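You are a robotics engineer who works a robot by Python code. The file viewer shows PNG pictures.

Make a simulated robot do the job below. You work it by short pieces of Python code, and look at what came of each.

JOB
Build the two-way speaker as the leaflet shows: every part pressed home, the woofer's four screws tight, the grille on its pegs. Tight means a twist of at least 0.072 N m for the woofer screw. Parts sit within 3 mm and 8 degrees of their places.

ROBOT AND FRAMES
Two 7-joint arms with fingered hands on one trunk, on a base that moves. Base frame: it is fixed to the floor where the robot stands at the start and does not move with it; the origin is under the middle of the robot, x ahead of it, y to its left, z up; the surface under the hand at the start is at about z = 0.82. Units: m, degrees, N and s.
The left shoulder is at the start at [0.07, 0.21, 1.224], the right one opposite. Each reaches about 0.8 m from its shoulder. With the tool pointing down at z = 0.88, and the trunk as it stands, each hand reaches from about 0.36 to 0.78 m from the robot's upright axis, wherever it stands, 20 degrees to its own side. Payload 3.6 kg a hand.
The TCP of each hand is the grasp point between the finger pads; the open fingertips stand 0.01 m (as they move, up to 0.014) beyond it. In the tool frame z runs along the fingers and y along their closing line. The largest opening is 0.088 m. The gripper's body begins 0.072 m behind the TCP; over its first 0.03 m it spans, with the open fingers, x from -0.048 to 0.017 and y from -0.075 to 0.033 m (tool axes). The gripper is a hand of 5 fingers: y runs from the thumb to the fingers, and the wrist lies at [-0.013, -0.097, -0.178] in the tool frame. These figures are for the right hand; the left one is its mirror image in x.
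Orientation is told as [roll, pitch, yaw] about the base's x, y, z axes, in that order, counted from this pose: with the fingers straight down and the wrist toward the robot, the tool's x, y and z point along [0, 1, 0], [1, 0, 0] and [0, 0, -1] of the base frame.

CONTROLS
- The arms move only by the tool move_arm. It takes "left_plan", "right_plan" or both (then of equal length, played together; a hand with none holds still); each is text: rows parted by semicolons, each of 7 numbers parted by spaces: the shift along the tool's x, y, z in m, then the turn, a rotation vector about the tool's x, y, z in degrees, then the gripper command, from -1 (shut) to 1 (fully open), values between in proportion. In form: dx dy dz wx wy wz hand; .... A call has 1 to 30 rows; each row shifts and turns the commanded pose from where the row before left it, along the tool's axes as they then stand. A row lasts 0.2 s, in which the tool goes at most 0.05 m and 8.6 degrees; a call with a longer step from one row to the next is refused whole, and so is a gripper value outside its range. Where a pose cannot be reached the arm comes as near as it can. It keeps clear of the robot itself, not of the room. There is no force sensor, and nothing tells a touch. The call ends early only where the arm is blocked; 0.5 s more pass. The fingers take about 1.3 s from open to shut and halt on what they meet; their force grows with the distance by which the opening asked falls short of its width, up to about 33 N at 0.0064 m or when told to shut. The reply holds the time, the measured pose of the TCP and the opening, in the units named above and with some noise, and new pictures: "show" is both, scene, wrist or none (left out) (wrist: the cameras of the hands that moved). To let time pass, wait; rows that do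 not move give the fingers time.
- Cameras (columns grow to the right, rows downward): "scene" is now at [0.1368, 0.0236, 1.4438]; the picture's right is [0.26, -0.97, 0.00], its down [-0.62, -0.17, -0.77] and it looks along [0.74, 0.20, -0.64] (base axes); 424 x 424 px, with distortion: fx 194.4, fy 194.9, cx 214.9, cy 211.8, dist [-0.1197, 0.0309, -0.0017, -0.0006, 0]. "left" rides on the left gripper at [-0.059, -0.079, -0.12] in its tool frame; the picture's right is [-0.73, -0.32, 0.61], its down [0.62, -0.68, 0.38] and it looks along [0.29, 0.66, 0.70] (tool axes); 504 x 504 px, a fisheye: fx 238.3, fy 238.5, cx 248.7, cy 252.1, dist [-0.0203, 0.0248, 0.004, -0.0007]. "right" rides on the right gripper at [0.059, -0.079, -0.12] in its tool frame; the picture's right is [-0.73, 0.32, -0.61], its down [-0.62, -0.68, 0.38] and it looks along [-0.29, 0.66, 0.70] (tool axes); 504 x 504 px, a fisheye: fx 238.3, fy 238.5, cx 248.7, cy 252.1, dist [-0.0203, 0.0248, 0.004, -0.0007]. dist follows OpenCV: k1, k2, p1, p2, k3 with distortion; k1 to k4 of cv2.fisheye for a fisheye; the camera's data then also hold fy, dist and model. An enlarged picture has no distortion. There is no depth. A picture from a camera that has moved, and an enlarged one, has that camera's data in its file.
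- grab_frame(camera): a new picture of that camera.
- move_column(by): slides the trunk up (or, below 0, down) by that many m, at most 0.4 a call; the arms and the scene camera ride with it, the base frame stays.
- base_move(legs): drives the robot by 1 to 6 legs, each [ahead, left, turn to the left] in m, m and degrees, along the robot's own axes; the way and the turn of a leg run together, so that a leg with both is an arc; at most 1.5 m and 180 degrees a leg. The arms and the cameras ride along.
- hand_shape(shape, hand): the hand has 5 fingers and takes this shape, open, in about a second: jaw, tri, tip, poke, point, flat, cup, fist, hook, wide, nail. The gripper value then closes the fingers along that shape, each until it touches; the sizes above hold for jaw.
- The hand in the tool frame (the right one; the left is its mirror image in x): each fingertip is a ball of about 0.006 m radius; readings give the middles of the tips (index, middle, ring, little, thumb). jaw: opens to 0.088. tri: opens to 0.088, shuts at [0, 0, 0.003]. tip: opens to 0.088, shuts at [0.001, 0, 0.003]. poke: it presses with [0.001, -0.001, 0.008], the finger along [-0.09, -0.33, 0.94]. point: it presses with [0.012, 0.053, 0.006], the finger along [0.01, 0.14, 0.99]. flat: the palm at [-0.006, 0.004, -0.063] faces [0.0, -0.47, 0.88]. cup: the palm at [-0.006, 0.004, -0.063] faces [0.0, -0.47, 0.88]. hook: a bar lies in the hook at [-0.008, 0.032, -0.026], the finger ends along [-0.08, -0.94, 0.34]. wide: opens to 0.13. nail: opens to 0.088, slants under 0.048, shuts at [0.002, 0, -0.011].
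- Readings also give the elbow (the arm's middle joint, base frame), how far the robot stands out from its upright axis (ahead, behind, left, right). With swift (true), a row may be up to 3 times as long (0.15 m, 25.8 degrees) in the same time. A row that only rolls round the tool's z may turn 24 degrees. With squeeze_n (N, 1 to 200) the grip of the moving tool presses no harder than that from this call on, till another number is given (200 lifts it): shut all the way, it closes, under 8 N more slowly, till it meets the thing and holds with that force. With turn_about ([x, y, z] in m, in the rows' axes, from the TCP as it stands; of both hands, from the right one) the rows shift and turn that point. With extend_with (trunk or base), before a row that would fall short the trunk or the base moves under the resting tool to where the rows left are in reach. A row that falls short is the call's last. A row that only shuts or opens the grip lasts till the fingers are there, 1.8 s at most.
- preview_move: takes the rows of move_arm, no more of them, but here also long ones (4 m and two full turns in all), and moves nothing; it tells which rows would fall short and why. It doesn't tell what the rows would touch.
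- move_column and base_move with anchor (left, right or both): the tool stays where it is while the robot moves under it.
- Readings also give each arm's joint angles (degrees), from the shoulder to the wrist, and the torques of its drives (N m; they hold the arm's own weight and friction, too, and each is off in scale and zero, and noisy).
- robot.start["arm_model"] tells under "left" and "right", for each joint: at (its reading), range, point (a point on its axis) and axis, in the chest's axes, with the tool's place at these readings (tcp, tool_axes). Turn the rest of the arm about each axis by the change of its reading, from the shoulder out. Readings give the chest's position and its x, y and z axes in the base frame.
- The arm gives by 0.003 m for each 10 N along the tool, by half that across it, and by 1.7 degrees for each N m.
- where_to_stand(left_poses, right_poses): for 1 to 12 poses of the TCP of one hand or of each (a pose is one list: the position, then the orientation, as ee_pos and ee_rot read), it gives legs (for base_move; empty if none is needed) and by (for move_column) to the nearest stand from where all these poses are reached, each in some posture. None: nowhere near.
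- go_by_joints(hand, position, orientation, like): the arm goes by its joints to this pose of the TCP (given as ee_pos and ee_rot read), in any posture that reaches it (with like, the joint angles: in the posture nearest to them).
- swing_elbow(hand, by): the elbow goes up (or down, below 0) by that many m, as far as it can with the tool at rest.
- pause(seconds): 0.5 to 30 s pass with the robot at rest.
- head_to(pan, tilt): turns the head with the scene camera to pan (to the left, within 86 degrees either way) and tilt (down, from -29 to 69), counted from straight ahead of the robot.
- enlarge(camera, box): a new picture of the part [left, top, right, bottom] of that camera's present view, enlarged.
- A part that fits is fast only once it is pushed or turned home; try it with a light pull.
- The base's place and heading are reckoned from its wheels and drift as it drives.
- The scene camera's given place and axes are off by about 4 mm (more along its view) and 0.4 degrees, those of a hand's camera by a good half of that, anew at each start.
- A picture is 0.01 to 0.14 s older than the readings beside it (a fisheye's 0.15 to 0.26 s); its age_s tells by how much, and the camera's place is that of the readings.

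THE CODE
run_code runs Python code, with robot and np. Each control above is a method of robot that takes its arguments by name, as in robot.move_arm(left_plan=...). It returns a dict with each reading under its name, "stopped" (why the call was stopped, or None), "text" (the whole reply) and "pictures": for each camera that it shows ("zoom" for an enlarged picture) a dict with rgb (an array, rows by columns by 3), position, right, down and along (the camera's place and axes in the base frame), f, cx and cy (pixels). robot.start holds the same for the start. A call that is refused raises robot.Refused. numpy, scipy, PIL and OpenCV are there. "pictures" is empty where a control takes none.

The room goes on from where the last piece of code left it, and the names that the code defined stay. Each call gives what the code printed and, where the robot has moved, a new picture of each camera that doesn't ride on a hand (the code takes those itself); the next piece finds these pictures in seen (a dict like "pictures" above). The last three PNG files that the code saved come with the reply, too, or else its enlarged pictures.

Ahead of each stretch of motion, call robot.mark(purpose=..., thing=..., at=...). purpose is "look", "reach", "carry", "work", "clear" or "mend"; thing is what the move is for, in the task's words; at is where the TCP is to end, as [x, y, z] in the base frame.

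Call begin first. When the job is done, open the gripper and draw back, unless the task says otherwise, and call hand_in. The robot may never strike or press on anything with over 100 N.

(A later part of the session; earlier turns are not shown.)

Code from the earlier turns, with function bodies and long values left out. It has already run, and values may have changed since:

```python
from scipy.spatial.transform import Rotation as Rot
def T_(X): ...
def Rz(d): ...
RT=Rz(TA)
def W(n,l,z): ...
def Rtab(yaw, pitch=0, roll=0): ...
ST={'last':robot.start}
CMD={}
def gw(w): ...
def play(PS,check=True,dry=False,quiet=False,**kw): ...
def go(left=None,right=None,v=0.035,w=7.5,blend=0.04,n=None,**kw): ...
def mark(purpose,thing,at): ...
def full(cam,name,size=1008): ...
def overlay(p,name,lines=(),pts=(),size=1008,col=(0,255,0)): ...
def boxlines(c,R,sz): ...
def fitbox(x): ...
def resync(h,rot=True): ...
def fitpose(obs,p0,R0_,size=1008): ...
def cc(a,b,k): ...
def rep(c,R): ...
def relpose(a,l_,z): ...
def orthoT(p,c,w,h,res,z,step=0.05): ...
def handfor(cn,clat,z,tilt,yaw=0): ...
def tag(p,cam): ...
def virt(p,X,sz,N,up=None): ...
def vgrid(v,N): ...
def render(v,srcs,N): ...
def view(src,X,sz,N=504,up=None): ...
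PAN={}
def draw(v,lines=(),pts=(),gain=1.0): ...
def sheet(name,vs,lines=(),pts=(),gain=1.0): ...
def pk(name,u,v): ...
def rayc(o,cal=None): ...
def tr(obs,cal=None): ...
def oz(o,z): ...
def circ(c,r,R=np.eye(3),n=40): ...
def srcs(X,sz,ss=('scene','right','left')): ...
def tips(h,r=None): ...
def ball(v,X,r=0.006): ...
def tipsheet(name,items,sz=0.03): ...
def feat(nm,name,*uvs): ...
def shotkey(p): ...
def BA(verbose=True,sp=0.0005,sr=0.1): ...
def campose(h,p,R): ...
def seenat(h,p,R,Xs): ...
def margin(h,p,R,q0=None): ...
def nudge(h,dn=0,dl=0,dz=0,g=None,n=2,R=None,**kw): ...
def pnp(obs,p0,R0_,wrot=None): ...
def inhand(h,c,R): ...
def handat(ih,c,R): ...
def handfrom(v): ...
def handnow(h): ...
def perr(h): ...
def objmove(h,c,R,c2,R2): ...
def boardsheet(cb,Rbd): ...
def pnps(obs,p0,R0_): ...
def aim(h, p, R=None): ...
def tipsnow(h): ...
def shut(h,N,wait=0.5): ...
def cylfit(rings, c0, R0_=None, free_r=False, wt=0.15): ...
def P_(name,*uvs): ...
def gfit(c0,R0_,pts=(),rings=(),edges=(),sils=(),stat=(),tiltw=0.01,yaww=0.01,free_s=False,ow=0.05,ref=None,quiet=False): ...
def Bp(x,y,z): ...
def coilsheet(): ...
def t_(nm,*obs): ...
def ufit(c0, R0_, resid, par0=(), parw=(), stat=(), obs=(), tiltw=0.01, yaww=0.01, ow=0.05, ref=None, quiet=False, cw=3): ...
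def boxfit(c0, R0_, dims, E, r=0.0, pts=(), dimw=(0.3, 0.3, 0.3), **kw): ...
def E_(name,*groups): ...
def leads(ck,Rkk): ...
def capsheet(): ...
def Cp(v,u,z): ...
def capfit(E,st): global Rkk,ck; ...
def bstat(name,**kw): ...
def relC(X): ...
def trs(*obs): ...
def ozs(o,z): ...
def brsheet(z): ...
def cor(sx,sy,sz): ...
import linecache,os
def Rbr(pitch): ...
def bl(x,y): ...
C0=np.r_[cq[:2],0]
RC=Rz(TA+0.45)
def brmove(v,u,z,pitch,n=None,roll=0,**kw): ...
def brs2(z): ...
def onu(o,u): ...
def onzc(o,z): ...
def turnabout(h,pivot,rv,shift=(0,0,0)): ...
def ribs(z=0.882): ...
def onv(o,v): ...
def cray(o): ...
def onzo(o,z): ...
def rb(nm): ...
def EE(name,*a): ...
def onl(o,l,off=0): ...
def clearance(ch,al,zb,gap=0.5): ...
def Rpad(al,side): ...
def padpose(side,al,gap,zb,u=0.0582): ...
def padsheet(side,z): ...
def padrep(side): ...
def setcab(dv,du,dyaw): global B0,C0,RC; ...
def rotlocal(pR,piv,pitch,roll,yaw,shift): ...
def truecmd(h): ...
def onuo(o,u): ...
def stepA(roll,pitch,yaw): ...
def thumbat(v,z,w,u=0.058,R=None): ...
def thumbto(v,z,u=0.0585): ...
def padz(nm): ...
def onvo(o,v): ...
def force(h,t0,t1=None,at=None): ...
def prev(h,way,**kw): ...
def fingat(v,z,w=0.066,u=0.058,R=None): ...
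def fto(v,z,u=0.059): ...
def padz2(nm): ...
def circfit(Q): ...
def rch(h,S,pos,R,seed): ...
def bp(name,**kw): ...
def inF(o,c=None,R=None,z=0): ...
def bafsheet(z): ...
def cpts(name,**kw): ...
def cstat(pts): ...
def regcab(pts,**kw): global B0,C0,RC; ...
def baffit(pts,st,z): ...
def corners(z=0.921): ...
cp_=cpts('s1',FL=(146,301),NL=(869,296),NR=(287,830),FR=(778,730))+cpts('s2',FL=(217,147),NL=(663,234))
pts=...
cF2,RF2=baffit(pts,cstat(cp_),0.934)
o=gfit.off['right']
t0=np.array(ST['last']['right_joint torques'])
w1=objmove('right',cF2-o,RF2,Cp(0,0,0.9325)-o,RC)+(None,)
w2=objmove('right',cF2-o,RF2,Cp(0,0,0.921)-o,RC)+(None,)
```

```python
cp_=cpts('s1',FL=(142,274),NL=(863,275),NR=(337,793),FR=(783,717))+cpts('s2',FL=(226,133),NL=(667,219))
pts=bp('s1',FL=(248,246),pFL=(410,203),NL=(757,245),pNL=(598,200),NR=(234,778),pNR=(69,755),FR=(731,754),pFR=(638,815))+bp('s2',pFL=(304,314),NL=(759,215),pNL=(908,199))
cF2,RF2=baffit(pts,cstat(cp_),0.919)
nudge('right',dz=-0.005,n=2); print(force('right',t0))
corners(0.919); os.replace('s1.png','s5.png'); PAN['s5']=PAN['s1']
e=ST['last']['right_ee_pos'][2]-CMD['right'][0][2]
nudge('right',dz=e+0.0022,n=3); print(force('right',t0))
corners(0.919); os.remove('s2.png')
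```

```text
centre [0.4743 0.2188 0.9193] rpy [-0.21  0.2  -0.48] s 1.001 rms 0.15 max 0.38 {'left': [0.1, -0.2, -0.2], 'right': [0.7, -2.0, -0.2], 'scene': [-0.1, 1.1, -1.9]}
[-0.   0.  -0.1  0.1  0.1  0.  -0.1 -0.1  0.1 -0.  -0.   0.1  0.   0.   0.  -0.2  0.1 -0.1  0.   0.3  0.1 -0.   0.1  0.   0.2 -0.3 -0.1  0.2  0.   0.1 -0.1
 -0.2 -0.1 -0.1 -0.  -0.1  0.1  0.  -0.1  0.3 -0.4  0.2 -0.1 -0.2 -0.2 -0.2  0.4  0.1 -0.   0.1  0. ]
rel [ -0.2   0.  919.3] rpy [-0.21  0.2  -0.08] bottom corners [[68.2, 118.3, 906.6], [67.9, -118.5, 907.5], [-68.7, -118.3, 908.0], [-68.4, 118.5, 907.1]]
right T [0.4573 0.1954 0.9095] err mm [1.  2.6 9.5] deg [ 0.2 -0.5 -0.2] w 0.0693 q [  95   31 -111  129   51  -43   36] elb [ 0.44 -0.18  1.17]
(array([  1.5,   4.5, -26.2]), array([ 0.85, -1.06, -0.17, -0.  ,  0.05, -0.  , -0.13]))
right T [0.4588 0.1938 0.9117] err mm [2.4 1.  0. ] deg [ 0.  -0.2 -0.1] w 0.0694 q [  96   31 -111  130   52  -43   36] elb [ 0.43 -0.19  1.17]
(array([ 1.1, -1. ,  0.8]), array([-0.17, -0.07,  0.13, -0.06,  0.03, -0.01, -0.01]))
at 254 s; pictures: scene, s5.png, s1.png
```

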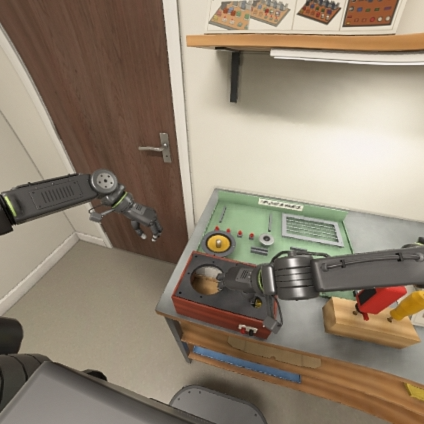

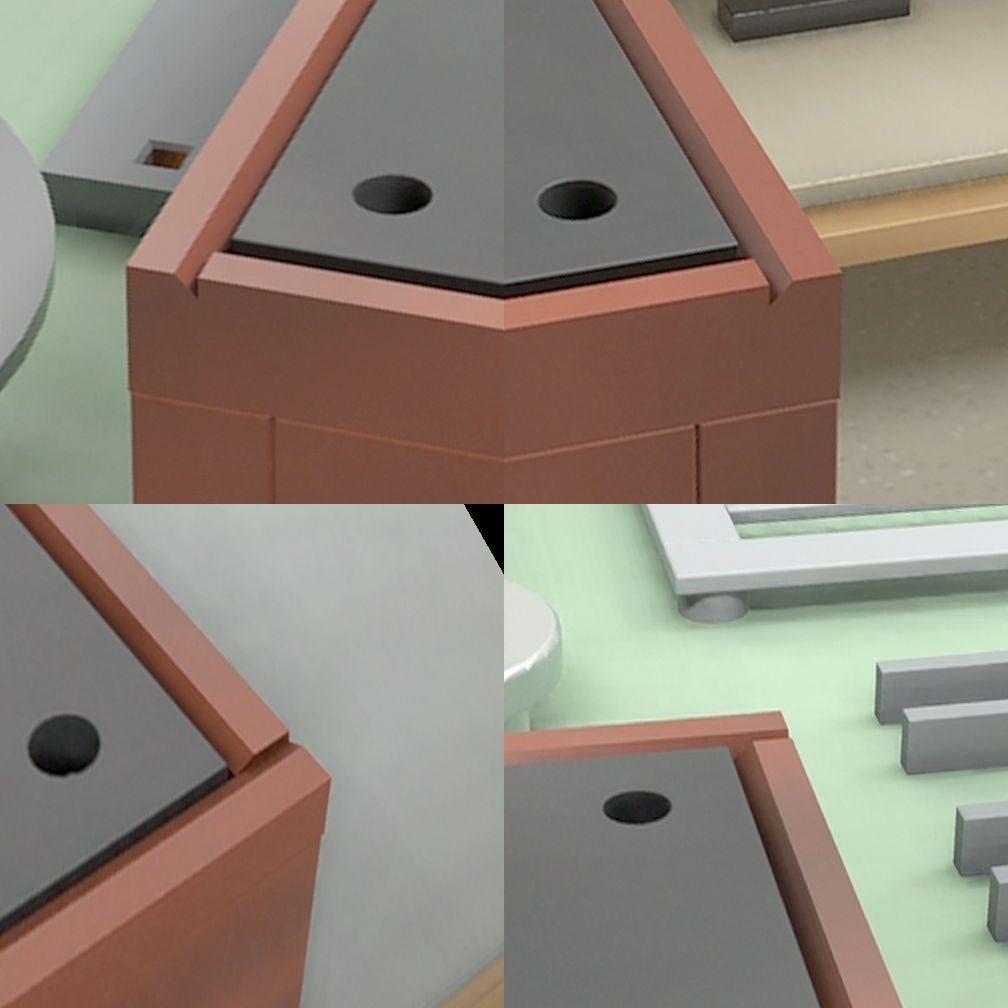

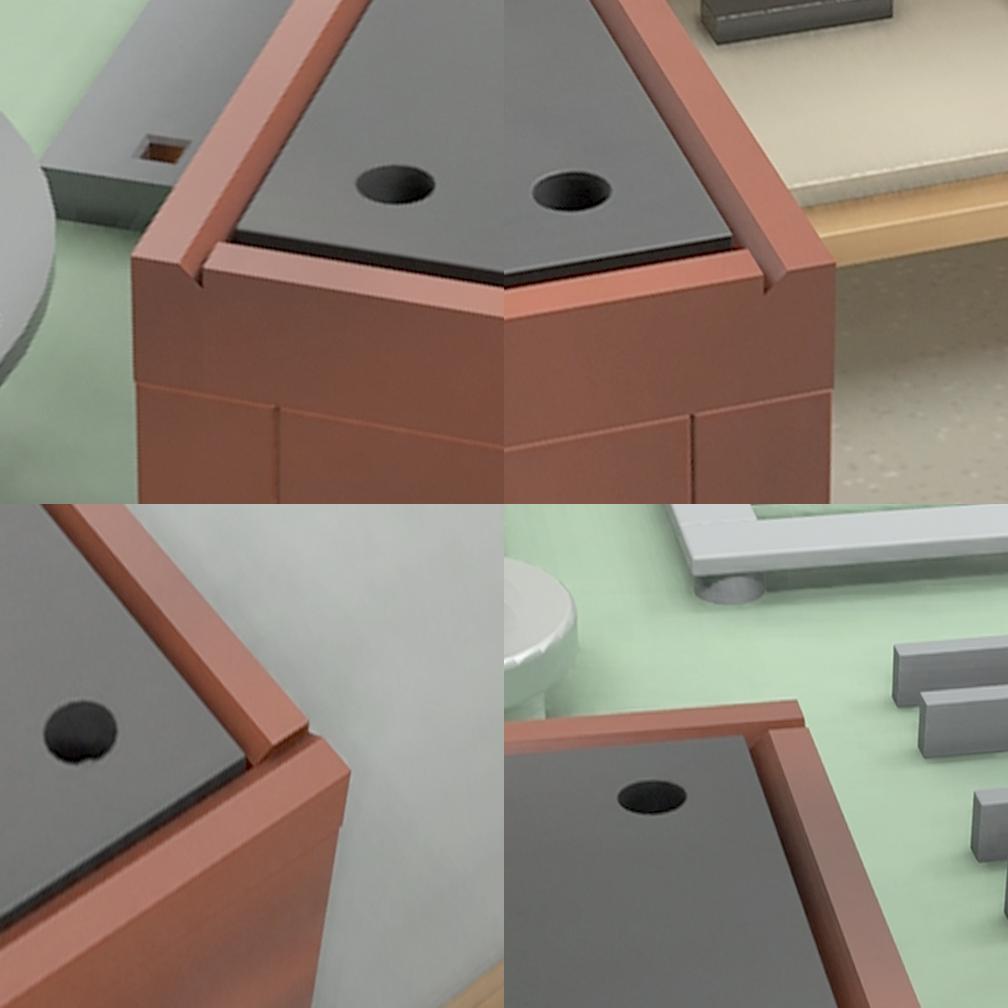

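```python
nudge('right',dz=0.0025,n=2); print(force('right',t0))
corners(0.919); os.remove('s2.png')
```

```text
right T [0.4578 0.1929 0.912 ] err mm [ 1.4  0.1 -2.2] deg [ 0.2  0.  -0.2] w 0.0702 q [  96   32 -111  130   52  -43   36] elb [ 0.43 -0.18  1.17]
(array([-0.6, -3. ,  9. ]), array([ 0.36, -0.46, -0.1 ,  0.06, -0.01, -0.01, -0.04]))
at 254 s; pictures: scene, s1.png
```

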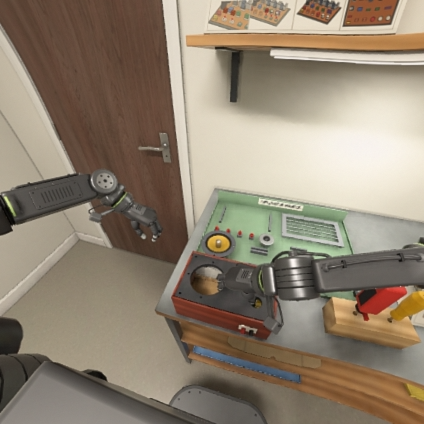

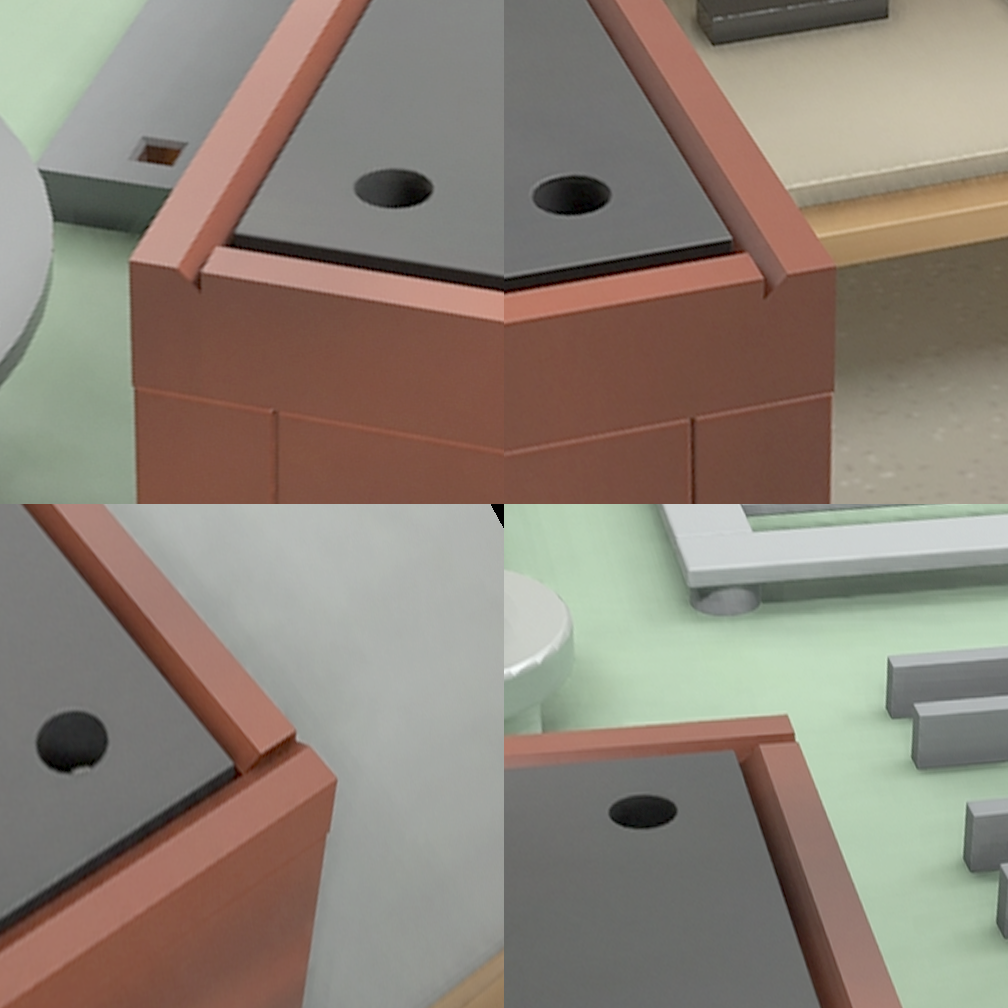

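```python
Tw=W(0.73,0.132,0.84); Pt=W(0.595,-0.073,0.855)
sheet('s1',[view('scene',Tw,0.075),view('right',Tw,0.075),view('left',Tw,0.075),view('scene',Pt,0.09)],gain=1.2)
sheet('s2',[view('right',Pt,0.09),view('left',Pt,0.09),view('scene',W(0.641,0.288,0.87),0.14),view('left',W(0.641,0.288,0.86),0.14)],gain=1.2)
```

```text
Traceback (most recent call last):
  File "code209", line 3, in <module>
    sheet('s2',[view('right',Pt,0.09),view('left',Pt,0.09),view('scene',W(0.641,0.288,0.87),0.14),view('left',W(0.641,0.288,0.86),0.14)],gain=1.2)
                ~~~~^^^^^^^^^^^^^^^^^
  File "code36", line 35, in view
    z=tag(robot.enlarge(camera=src,box=[int(t) for t in b])['pictures']['zoom'],src)
          ~~~~~~~~~~~~~^^^^^^^^^^^^^^^^^^^^^^^^^^^^^^^^^^^^
Refused: the box must be [left, top, right, bottom]
at 254 s; pictures: s1.png
```

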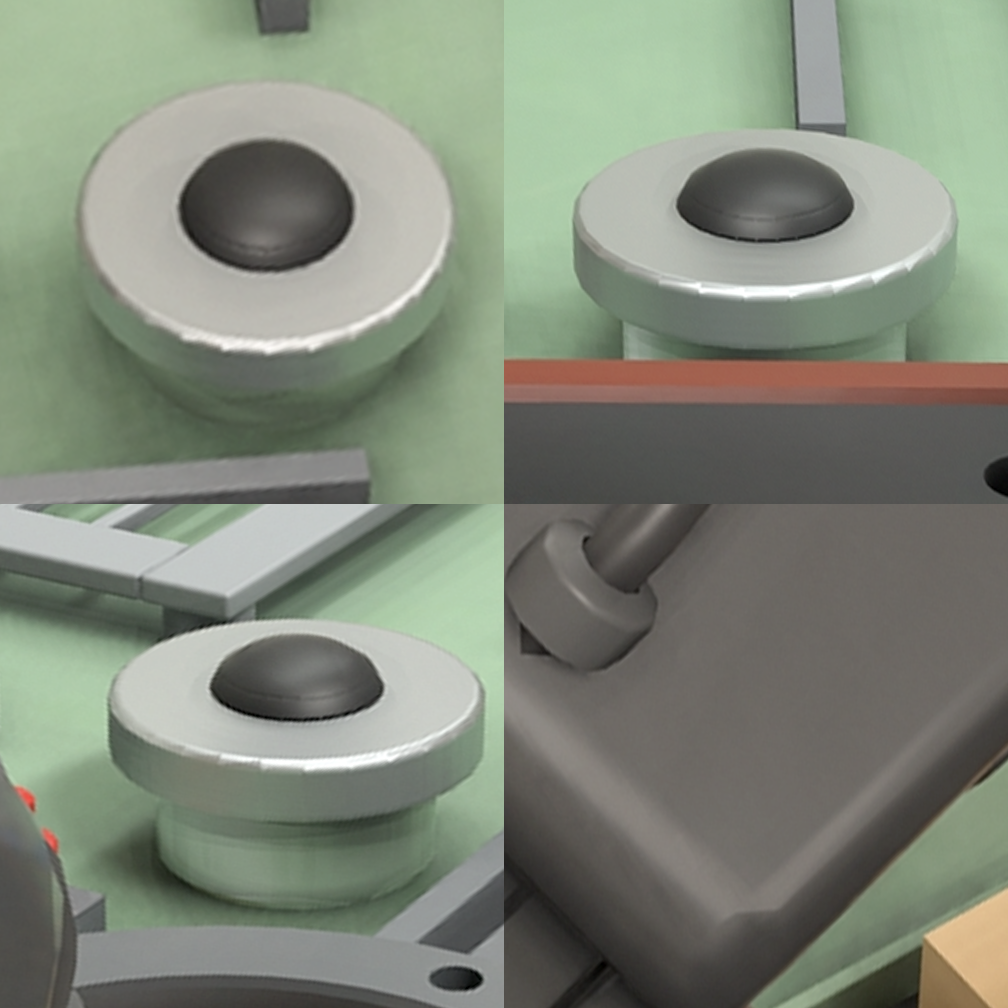

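```python
def lathe(c0,R0_,par,rings=(),sils=(),pts=(),w=0.02,fixed=(),**kw):
    # par: dict name->value ; rings: (obs, r, z) with r,z names or numbers ; sils: (obs,r)
    names=list(par); 
    def val(p,k): 
        if isinstance(k,str): return -p[names.index(k[1:])] if k[0]=='-' else p[names.index(k)]
        return k
    def resid(c,R,p,rf):
        out=[]; nz=R[:,2]
        for o,r_,z_ in rings:
            cc_,d=rf(o); q=c+nz*val(p,z_); v=cc_+d*((q-cc_)@nz)/(d@nz)-q; rad=np.linalg.norm(v); u=v/rad; m=np.cross(np.cross(nz,u),d); m/=np.linalg.norm(m); out.append((rad-val(p,r_))*abs(u@m))
        for o,r_ in sils:
            cc_,d=rf(o); m=np.cross(nz,d); m/=np.linalg.norm(m); out.append(abs((c-cc_)@m)-val(p,r_))
        for o,loc in pts:
            cc_,d=rf(o); v=c+R@np.array([val(p,k) for k in loc])-cc_; out+=list(v-d*(v@d))
        return out
    kw.setdefault('yaww',0.01 if pts else 1)
    c,R=ufit(c0,R0_,resid,np.array([par[k] for k in names]),[5 if k in fixed else w for k in names],obs=[t[0] for t in list(rings)+list(sils)+list(pts)],**kw)
    lathe.par=dict(zip(names,ufit.par)); return c,R
def RG(name,r,z,*uvs): return [(pk(name,*uv),r,z) for uv in uvs]
def SL(name,r,*uvs): return [(pk(name,*uv),r) for uv in uvs]
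rings=RG('s1','rd',0,(179,208),(205,256),(265,271),(330,252),(355,208),(677,203),(715,234),(765,241),(820,232),(854,203),(210,686),(250,714),(297,720),(345,713),(384,686))+RG('s1','rf','-h',(265,392),(765,349),(640,330),(900,325),(300,823),(160,797),(440,795))+RG('s1','rf','-c',(765,302),(300,771),(265,353))+RG('s1','rm','-H',(300,909),(265,428))
sils=SL('s1','rf',(77,215),(455,220),(573,240),(958,235),(108,725),(485,715))+SL('s1','rm',(622,340),(906,340),(157,830),(436,830))
cT,RTw=lathe(W(0.73,0.132,0.85),RT,dict(rd=.013,rf=.028,h=.008,c=.001,rm=.02,H=.026),rings,sils,tiltw=2,ow=0.3); print(ufit.res.round(1)); TWP=dict(lathe.par)
```

```text
centre [0.7235 0.1289 0.851 ] rpy [-0.01 -0.02  0.  ] par [12.88 27.83  9.32  1.55 20.92 26.04] rms 0.17 max 0.51 {'scene': [-0.3, 1.1, -0.1], 'right': [0.5, -1.0, 0.2], 'left': [-0.2, -0.2, -0.2]}
[-0.1  0.4  0.1  0.1  0.1 -0.1 -0.  -0.  -0.2 -0.  -0.1 -0.   0.1 -0.2 -0.   0.2 -0.1  0.2 -0.1  0.1 -0.1 -0.1  0.3 -0.2 -0.2  0.4 -0.5 -0.1 -0.1  0.1  0.2
  0.1 -0.   0.2  0.  -0.1  0. ]
at 254 s; pictures: none, as the robot has not moved
```

```python
p0,Rc_=CMD['right']; p1=p0+[0,0,-0.0022]
mark('clear','baffle',p1+[0,0,0.04])
play({'right':[(p1,Rc_,-1.0),(p1,Rc_,gw(0.082)),(p1,Rc_,gw(0.082))]},squeeze_n=200,quiet=True); print(ST['last']['right_width'])
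Rg=Rtab(30)
way=[(p1+[0,0,0.035],Rc_,gw(0.082)),(W(0.62,0.15,0.965),Rtab(50,0,-4),gw(0.075)),(W(0.7235,0.129,0.91),Rg,gw(0.07)),(W(0.7235,0.129,0.878),Rg,gw(0.07))]
mark('reach','tweeter',W(0.7235,0.129,0.85))
go(right=way,blend=0.03)
sheet('s1',[view('scene',cT,0.10),view('right',cT,0.10),view('left',cT,0.10),view('scene',Pt,0.09)],gain=1.2)
sheet('s2',[view('scene',Cp(0,0,0.919),0.29,1008)],gain=1.6)
```

```text
0.0815
right T [0.7242 0.1294 0.8787] err mm [0.7 0.4 0.7] deg [ 0.   0.1 -0.2] w 0.0697 q [  92   21 -111   75   75  -38   36] elb [ 0.45 -0.13  1.15]
at 259 s; pictures: scene, s1.png, s2.png
```

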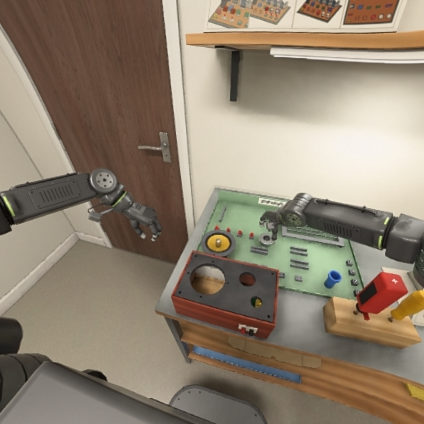

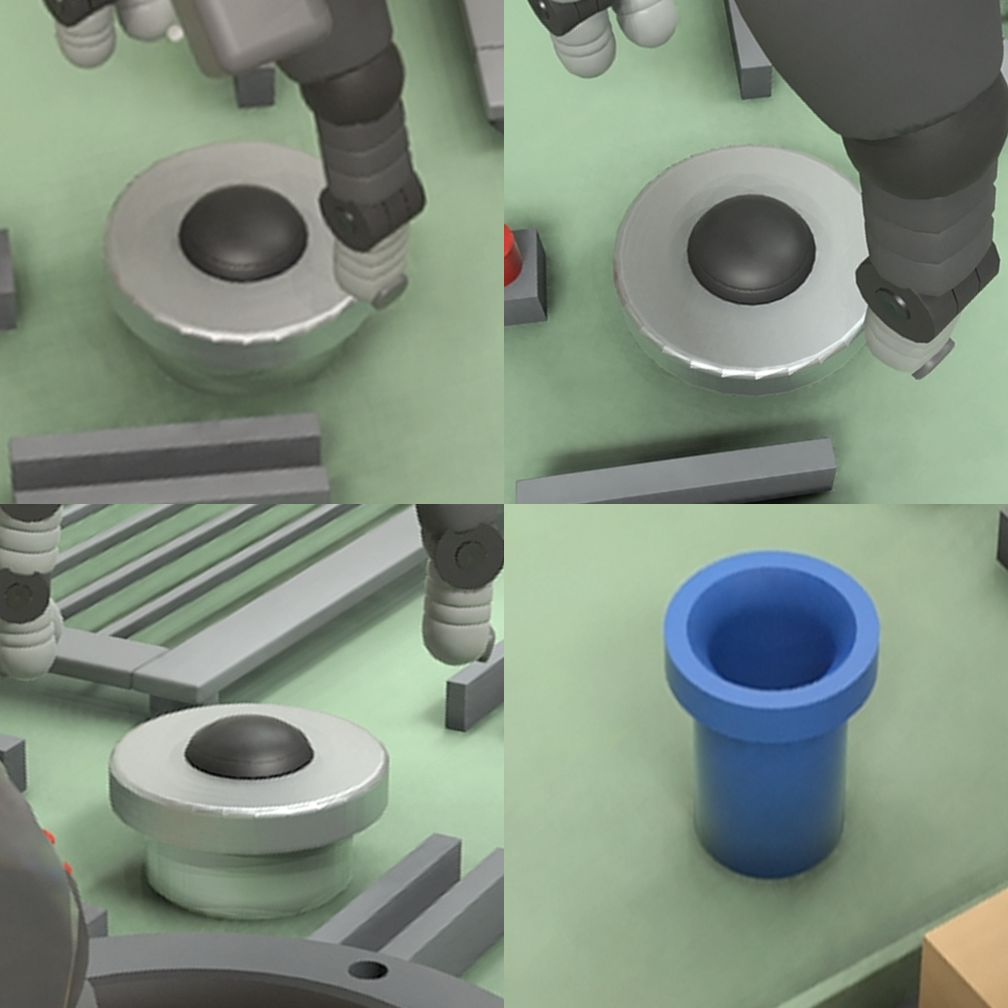

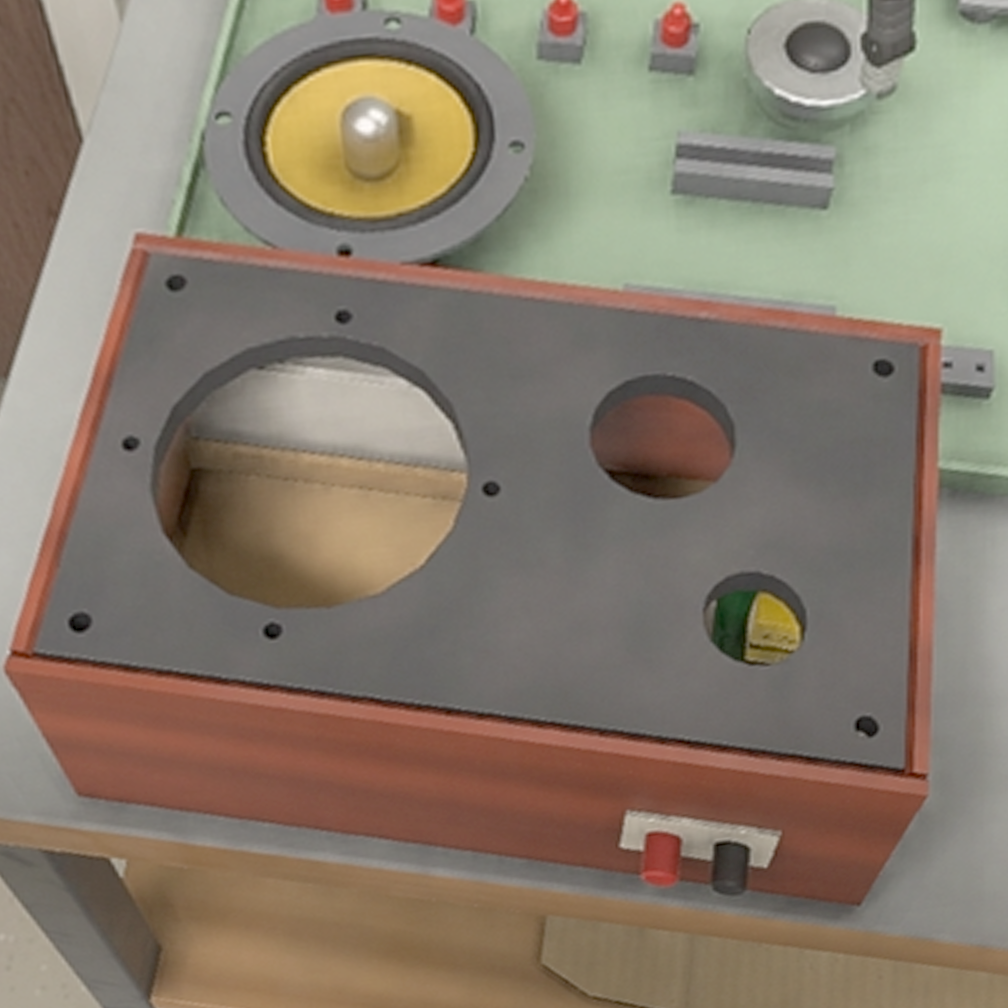

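```python
rings=RG('s1','rd',0,(179,238),(243,283),(306,238),(687,252),(750,305),(816,250),(705,286),(795,287),(185,752),(250,779),(314,752))+RG('s1','rf','-h',(240,372),(760,395),(660,363),(250,854))+RG('s1','rf','-c',(765,377),(250,816))+RG('s1','rm','-H',(250,919))
sils=SL('s1','rf',(104,245),(613,270),(109,785),(389,785))+SL('s1','rm',(147,870),(353,865))
tp=tipsnow('right')
cT,RTw=lathe(cT,RT,TWP,rings,sils,w=1,tiltw=2,ow=0.1,ref='right',stat=[(pk('s1',25,648),tp[0]),(pk('s1',457,631),tp[4])]); print(ufit.res.round(1))
ph,Rh=handnow('right'); print('in hand',(Rh.T@(cT-ph)*1000).round(1),ST['last']['right_fingertips'])
pts=bp('s2',pFL=(175,283),pFR=(883,368),pNR=(866,726),pNL=(79,622),sF=(343,317),sL=(130,443),sR=(491,489),sN=(272,631))
gfit(Cp(0,0,0.919),RC,pts=pts,tiltw=3,ow=0.3); print(T_(C0))
```

```text
centre [0.7241 0.1293 0.8507] rpy [0.01 0.01 0.  ] par [12.79 27.73  9.26  1.39 20.89 26.19] rms 0.15 max 0.40 {'scene': [-0.1, 1.5, 0.8], 'right': [-0.0, -0.0, 0.1], 'left': [-0.0, 1.2, 0.2]}
[-0.1 -0.1 -0.2  0.1  0.4 -0.  -0.  -0.3  0.   0.1  0.1  0.1  0.  -0.2 -0.1 -0.  -0.2  0.2 -0.1 -0.2  0.3  0.1 -0.1  0.   0.1  0.1  0.  -0.2 -0.1 -0. ]
in hand [-1.5 -1.1 28.2] [[0.007, 0.0421, 0.0025], [-0.0063, 0.0411, 0.003], [-0.0203, -0.0059, -0.0474], [-0.0301, -0.0078, -0.0522], [0.0008, -0.0417, 0.0016]]
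centre [0.4748 0.2185 0.9205] rpy [ 0.01  0.02 -0.39] s 1.0 rms 0.07 max 0.13 {'scene': [-0.0, 0.0, -0.0]}
[0.4745 0.2188 0.    ]
at 259 s; pictures: none, as the robot has not moved
```

```python
p0,Rc_=CMD['right']
go(right=[(p0+Rc_@np.array([-0.0016,0,0.0295]),Rc_,gw(0.066))],n=4)
shut('right',12)
sheet('s1',[view('scene',cT,0.10),view('right',cT,0.10),view('left',cT,0.10),view('left',cT,0.10)],gain=1.2)
```

```text
right T [0.7252 0.1288 0.8506] err mm [0.9 1.1 2.1] deg [ 0.1  0.  -0.2] w 0.0675 q [  88   20 -112   72   72  -35   37] elb [ 0.45 -0.13  1.13]
width 0.0493 [[0.0077, 0.0292, 0.0033], [-0.0071, 0.0278, 0.0032], [-0.0002, -0.0326, 0.0021]]
at 262 s; pictures: scene, s1.png
```

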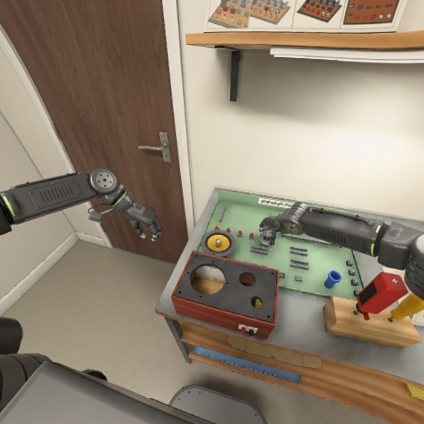

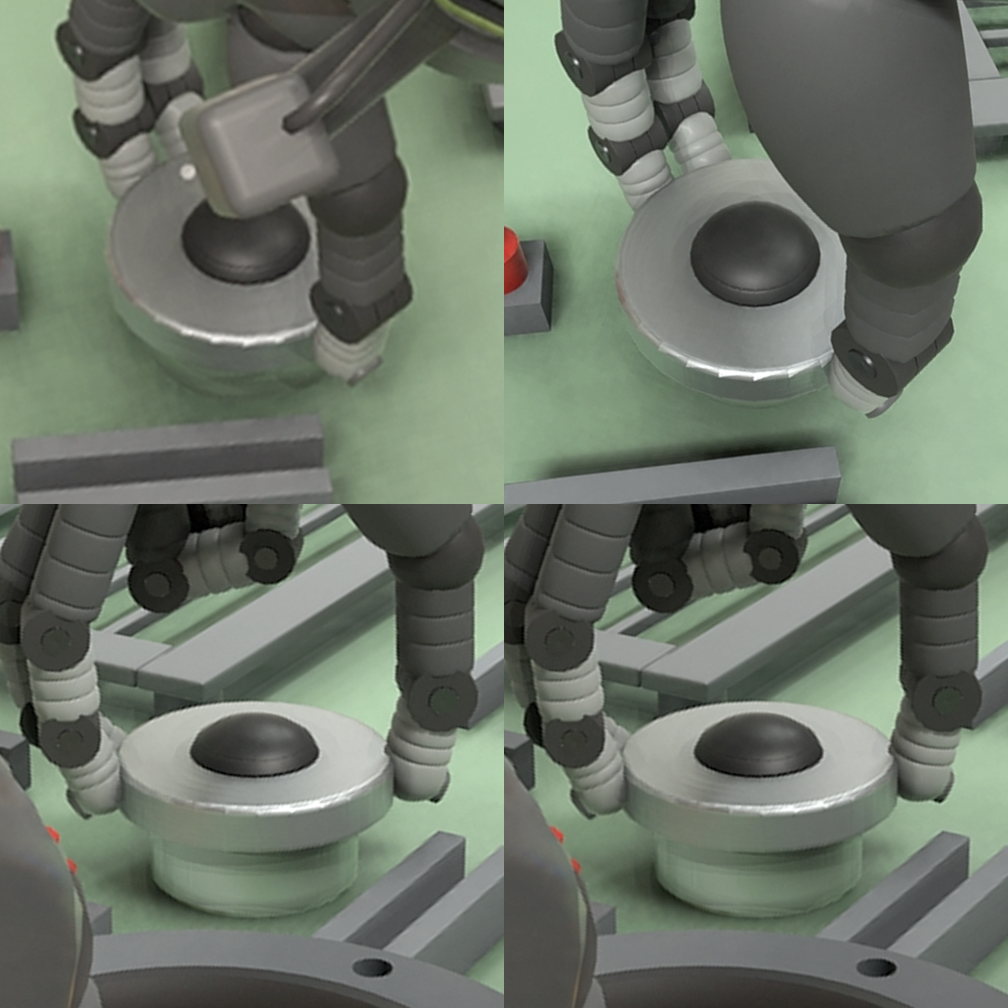

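```python
HT=np.array([0.025,-0.0449]); HP=np.array([-0.0302,-0.076]); HW=np.array([0.0,0.0547])
p0,Rc_=CMD['right']; cTn=cT+W(-0.001,0,0)
p,R=objmove('right',cTn,RT,Cp(*HT,0.9505),RT@Rz(15))
mark('carry','tweeter',p+[0,0,-0.022])
go(right=[(p0+[0,0,0.06],Rc_,None),(W(0.64,0.15,0.985),R,None),(p+[0,0,0.025],R,None),(p,R,None)],blend=0.03)
def twsheet(z,H=HT,sz=0.085):
    X=Cp(*H,z); sheet('s1',[view('scene',X,sz),view('right',X,sz),view('left',X,sz),view('left',Cp(*H,0.921),sz*0.65)],gain=1.4)
twsheet(0.933)
```

```text
right T [0.5006 0.174  0.9498] err mm [0.5 1.7 1.5] deg [ 0.1 -0.2 -0. ] w 0.0485 q [ 103   32 -109  128   56  -53   65] elb [ 0.43 -0.19  1.21]
at 265 s; pictures: scene, s1.png
```

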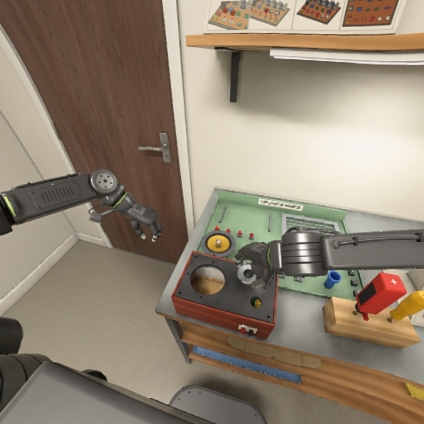

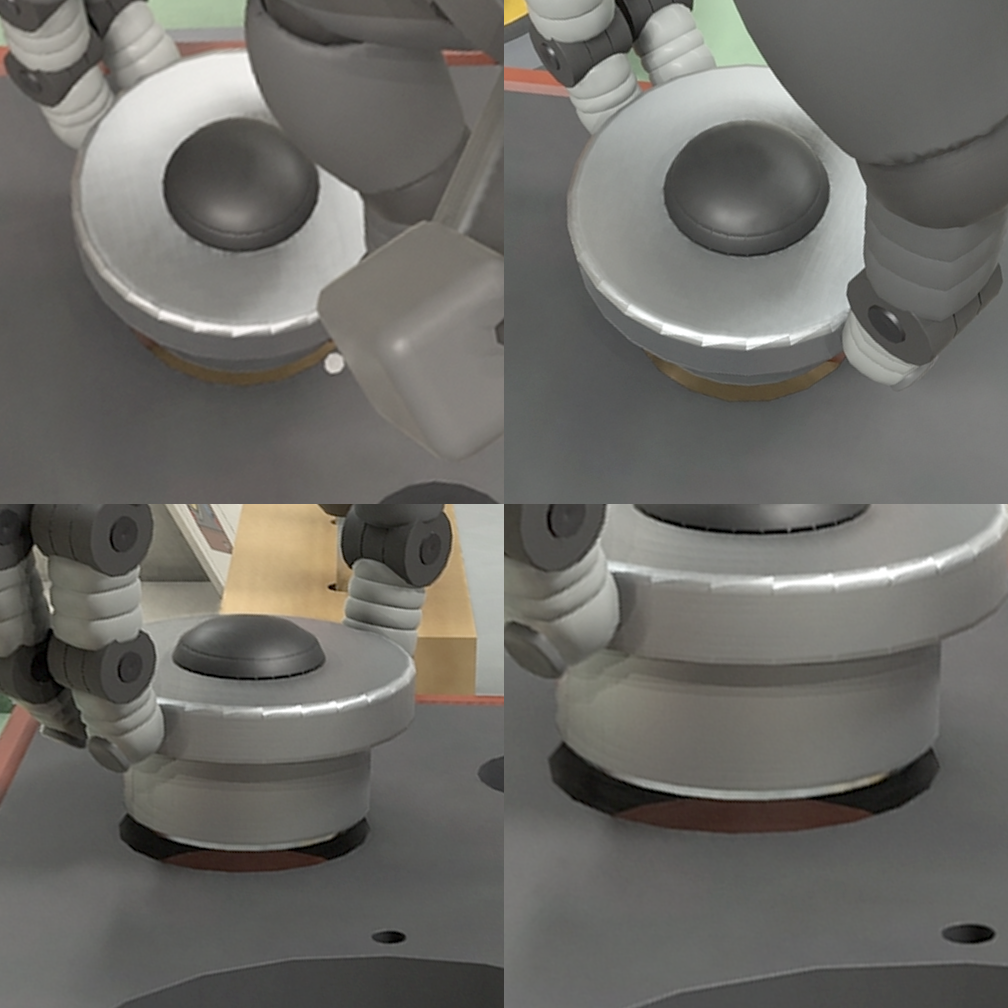

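```python
def lathe(c0,R0_,par,rings=(),sils=(),pts=(),srings=(),w=0.02,fixed=(),**kw):
    names=list(par)
    def val(p,k): 
        if isinstance(k,str): return -p[names.index(k[1:])] if k[0]=='-' else p[names.index(k)]
        return k
    def rr(cc_,d,q,nz,r):
        v=cc_+d*((q-cc_)@nz)/(d@nz)-q; rad=np.linalg.norm(v); u=v/rad; m=np.cross(np.cross(nz,u),d); m/=np.linalg.norm(m); return (rad-r)*abs(u@m)
    def resid(c,R,p,rf):
        out=[]; nz=R[:,2]
        for o,r_,z_ in rings: out.append(rr(*rf(o),c+nz*val(p,z_),nz,val(p,r_)))
        for o,r_ in sils:
            cc_,d=rf(o); m=np.cross(nz,d); m/=np.linalg.norm(m); out.append(abs((c-cc_)@m)-val(p,r_))
        for o,loc in pts:
            cc_,d=rf(o); v=c+R@np.array([val(p,k) for k in loc])-cc_; out+=list(v-d*(v@d))
        for o,r_,q in srings: out.append(rr(*rf(o),q,np.array([0,0,1.]),val(p,r_)))
        return out
    kw.setdefault('yaww',0.01 if pts else 1)
    c,R=ufit(c0,R0_,resid,np.array([par[k] for k in names]),[5 if k in fixed else w for k in names],obs=[t[0] for t in list(rings)+list(sils)+list(pts)+list(srings)],**kw)
    lathe.par=dict(zip(names,ufit.par)); return c,R
def axrep(c,R,H,L):
    print('top rel hole',(relC(c)-np.r_[H*1000,919]).round(2),'bottom',(relC(c-R[:,2]*L)-np.r_[H*1000,919]).round(2),'rpy',Rot.from_matrix(RC.T@R).as_euler('xyz',degrees=True).round(2))
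q=Cp(*HT,0.9193)
rings=RG('s1','rd',0,(163,185),(190,237),(240,252),(295,235),(320,187),(664,190),(700,243),(748,255),(800,240),(830,187),(173,656),(250,680),(325,654))+RG('s1','rf','-h',(240,358),(150,335),(748,374),(650,350),(790,662))+RG('s1','rb','-H',(240,368),(748,385),(750,799))
sils=SL('s1','rf',(70,200),(566,215),(415,700))+SL('s1','rm',(124,800),(370,800),(557,715),(940,700))
sr=RG('s1','rh',q,(165,362),(200,378),(240,384),(285,378),(322,360),(668,378),(705,396),(748,401),(790,397),(830,372),(549,765),(580,803),(660,827),(745,833),(830,827),(905,803),(940,765))
cT,RTw=lathe(Cp(*HT,0.951),RC,dict(TWP,rb=.0203,rh=.0213),rings,sils,srings=sr,w=1,ow=0.15,stat=[(pk('s1',968,933),Cp(0,.002,.9193))]); print(ufit.res.round(1)); axrep(cT,RTw,HT,0.026)
```

```text
centre [0.4985 0.1738 0.9495] rpy [-0.73 -0.66 -0.39] par [12.85 27.71  9.01  1.55 20.9  26.25 20.24 21.52] rms 0.20 max 0.46 {'scene': [-0.6, 0.6, -0.0], 'right': [0.8, -0.9, -1.4], 'left': [-0.9, 0.4, -0.2]}
[-0.1  0.3  0.2  0.4  0.1 -0.1 -0.3 -0.2 -0.1 -0.2 -0.2 -0.   0.1  0.  -0.  -0.3 -0.3 -0.1 -0.2  0.   0.3  0.4 -0.2  0.2 -0.  -0.   0.  -0.  -0.2 -0.2 -0.2
 -0.1  0.1  0.5  0.4  0.1  0.4 -0.3  0.   0.   0.  -0.1  0.  -0.2 -0.1 -0.2 -0.  -0. ]
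top rel hole [-0.6  0.1 30.5] bottom [-0.3 -0.3  4.5] rpy [-0.73 -0.66  0.  ]
at 265 s; pictures: none, as the robot has not moved
```

```python
o=ufit.off['right']; t0=np.array(ST['last']['right_joint torques'])
def upright(R): 
    z=R[:,2]; ax=np.cross(z,[0,0,1]); return Rot.from_rotvec(ax/np.linalg.norm(ax)*np.arccos(z[2])).as_matrix()@R
def seatway(h,c,R,H,zs,R2=None):
    o=ufit.off[h]; R2=upright(R) if R2 is None else R2
    return [objmove(h,c-o,R,Cp(*H,z)-o,R2)+(None,) for z in zs]
way=seatway('right',cT,RTw,HT,(0.948,0.941))
mark('work','tweeter',way[-1][0]+[0,0,-0.012])
go(right=way,n=4,blend=0.001); print(force('right',t0)); twsheet(0.93)
```

```text
right T [0.5028 0.1726 0.94  ] err mm [2.1 0.3 0.2] deg [ 0.1  0.  -0.1] w 0.0496 q [ 101   33 -109  127   55  -52   65] elb [ 0.43 -0.19  1.2 ]
(array([ 0.1, -0.6,  0.2]), array([-0.71,  0.44,  0.14,  0.39, -0.11, -0.05,  0.07]))
at 267 s; pictures: scene, s1.png
```

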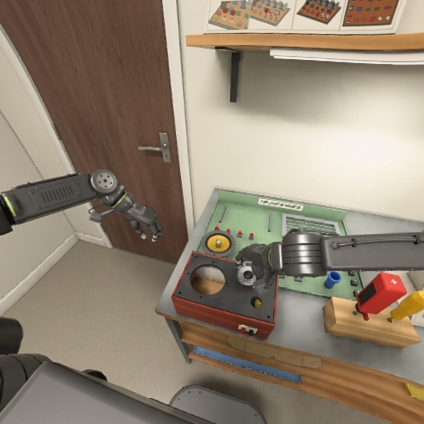

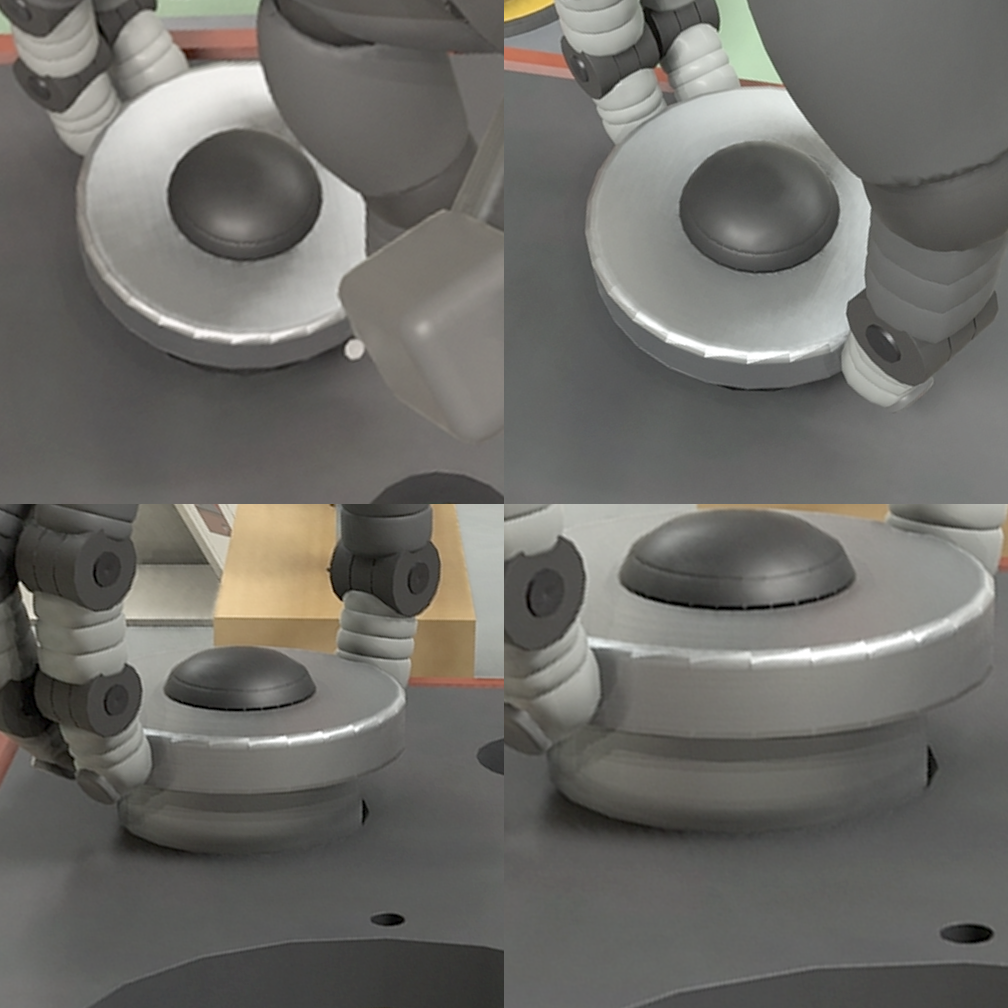

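```python
nudge('right',dn=-0.0008,dz=-0.0115,n=4); print(force('right',t0),ST['last']['right_fingertips']); twsheet(0.925)
```

```text
right T [0.5023 0.1739 0.9302] err mm [2.3 1.6 1.9] deg [ 0.1 -0.1 -0.1] w 0.0485 q [ 100   32 -110  127   53  -52   66] elb [ 0.43 -0.19  1.2 ]
(array([ 0.7,  0.1, -3.9]), array([-0.17,  0.68, -0.08,  0.08, -0.02,  0.04,  0.04])) [[0.0085, 0.029, 0.0031], [-0.0071, 0.0278, 0.0032], [-0.021, -0.0044, -0.0547], [-0.0317, -0.0058, -0.0598], [-0.001, -0.0326, 0.0026]]
at 268 s; pictures: scene, s1.png
```

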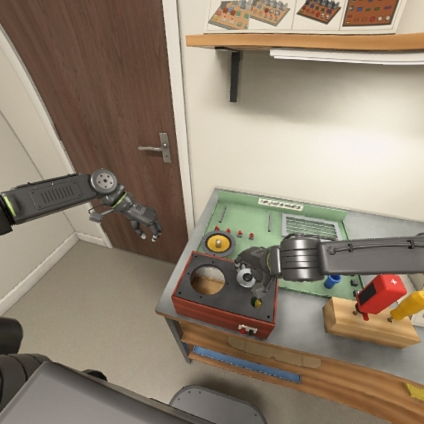

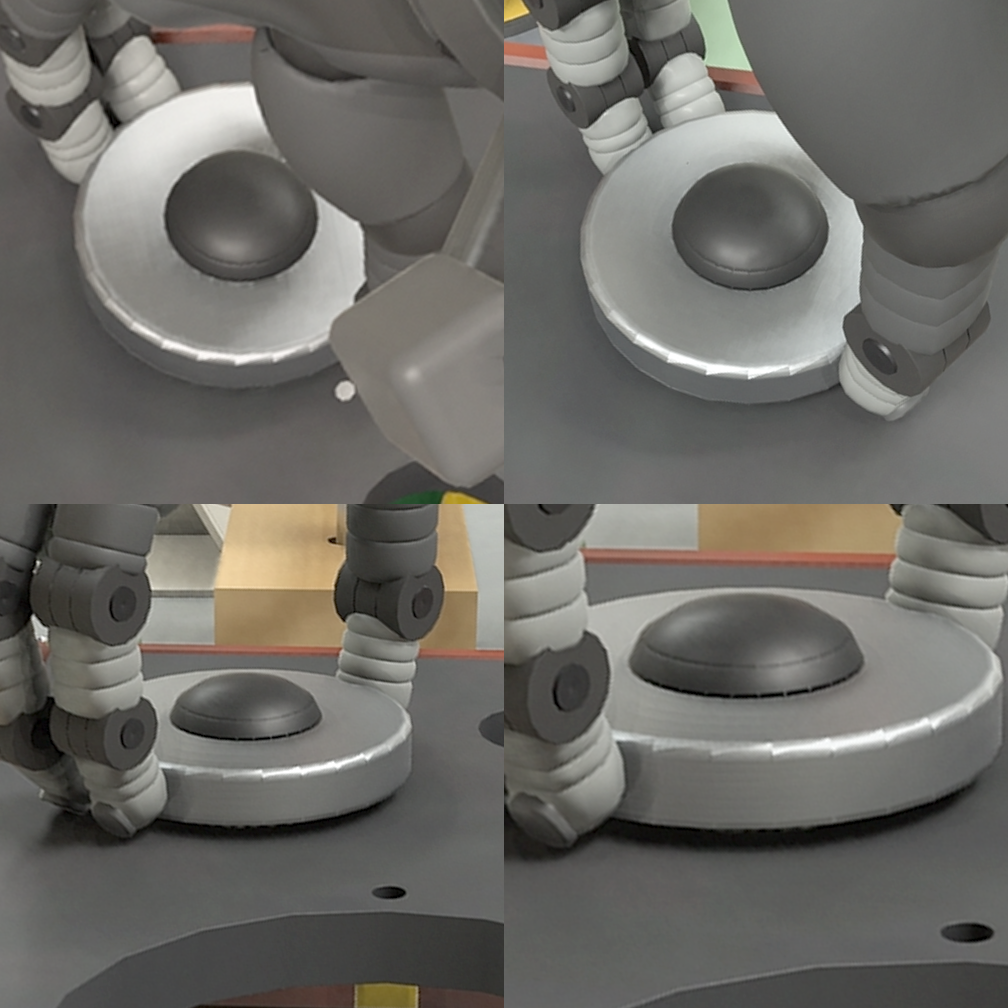

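```python
nudge('right',dz=-0.006,n=3,squeeze_n=20); print(force('right',t0),ST['last']['right_fingertips']); twsheet(0.925)
```

```text
right T [0.5014 0.1743 0.9293] err mm [1.5 2.1 7. ] deg [ 0.1 -0.2 -0.1] w 0.0439 q [  99   32 -110  126   53  -52   66] elb [ 0.43 -0.19  1.19]
(array([ -1.9,  -0.1, -17.1]), array([-0.07,  0.03, -0.16,  0.46, -0.13, -0.05,  0.08])) [[0.0078, 0.0274, 0.0027], [-0.0082, 0.0274, 0.0023], [-0.021, -0.0044, -0.0547], [-0.0317, -0.0058, -0.0598], [-0.0002, -0.0331, 0.0023]]
at 269 s; pictures: scene, s1.png
```

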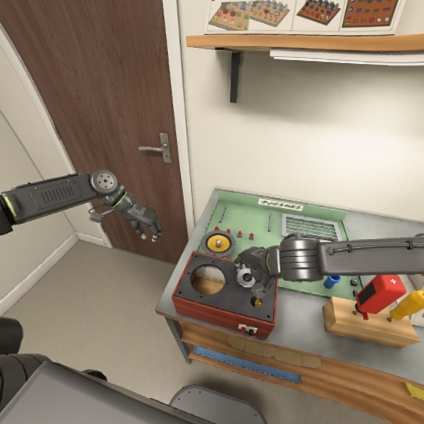

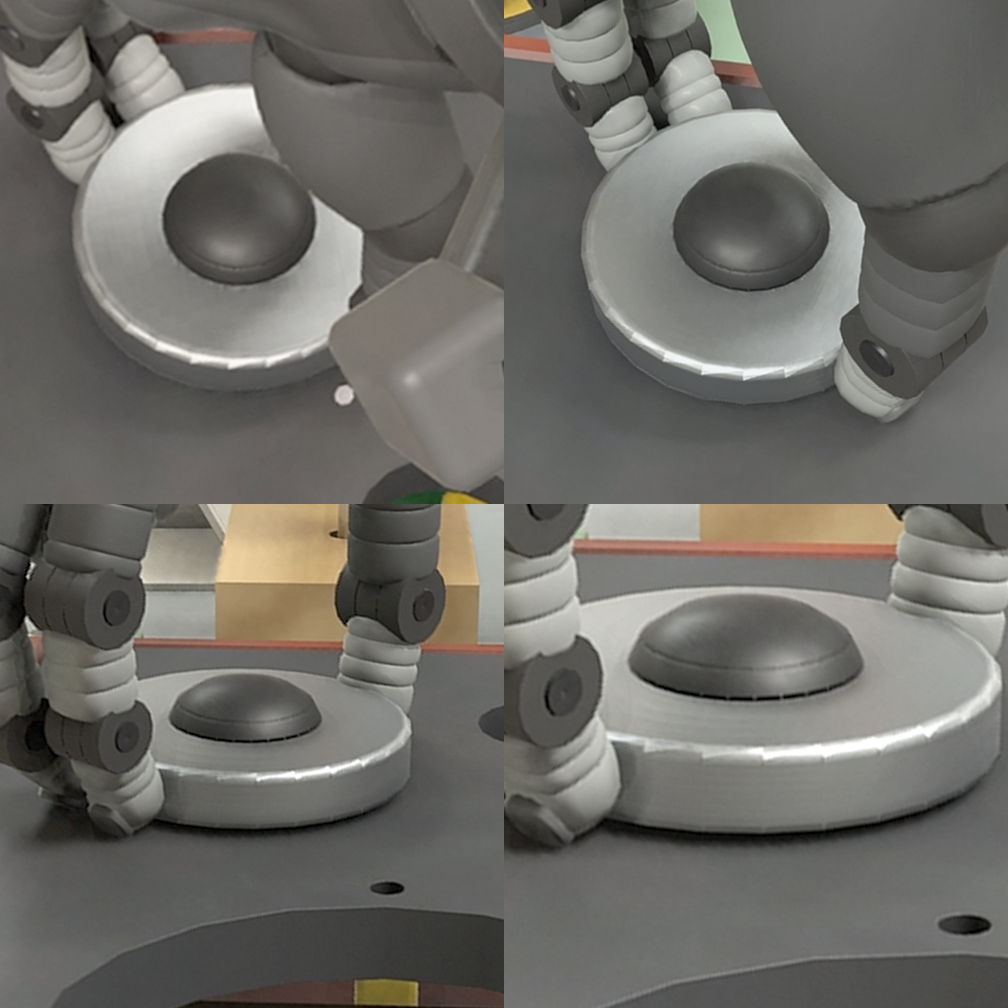

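```python
sheet('s2',[view('left',Cp(HT[0]-0.005,HT[1]+0.025,0.921),0.03),view('left',Cp(0,0.002,0.919),0.03),view('right',Cp(HT[0]-0.027,HT[1],0.921),0.03),view('scene',Cp(HT[0]-0.027,HT[1],0.921),0.03)],gain=2.0)
rings=RG('s1','rd',0,(162,215),(240,284),(316,217),(673,228),(750,292),(829,226),(628,665),(745,699),(864,662))+RG('s1','rf','-h',(240,390),(150,366),(750,404),(650,376),(760,831),(900,818),(650,824))
sils=SL('s1','rf',(72,240),(580,255),(412,745))
sheet('s3',[view('right',Cp(0,0.002,0.919),0.03),view('right',Cp(*HP,0.919),0.05),view('scene',Cp(0,0.002,0.919),0.03),view('scene',Cp(.058,-.108,0.919),0.03)],gain=2.0)
```

```text
at 269 s; pictures: s2.png, s3.png
```

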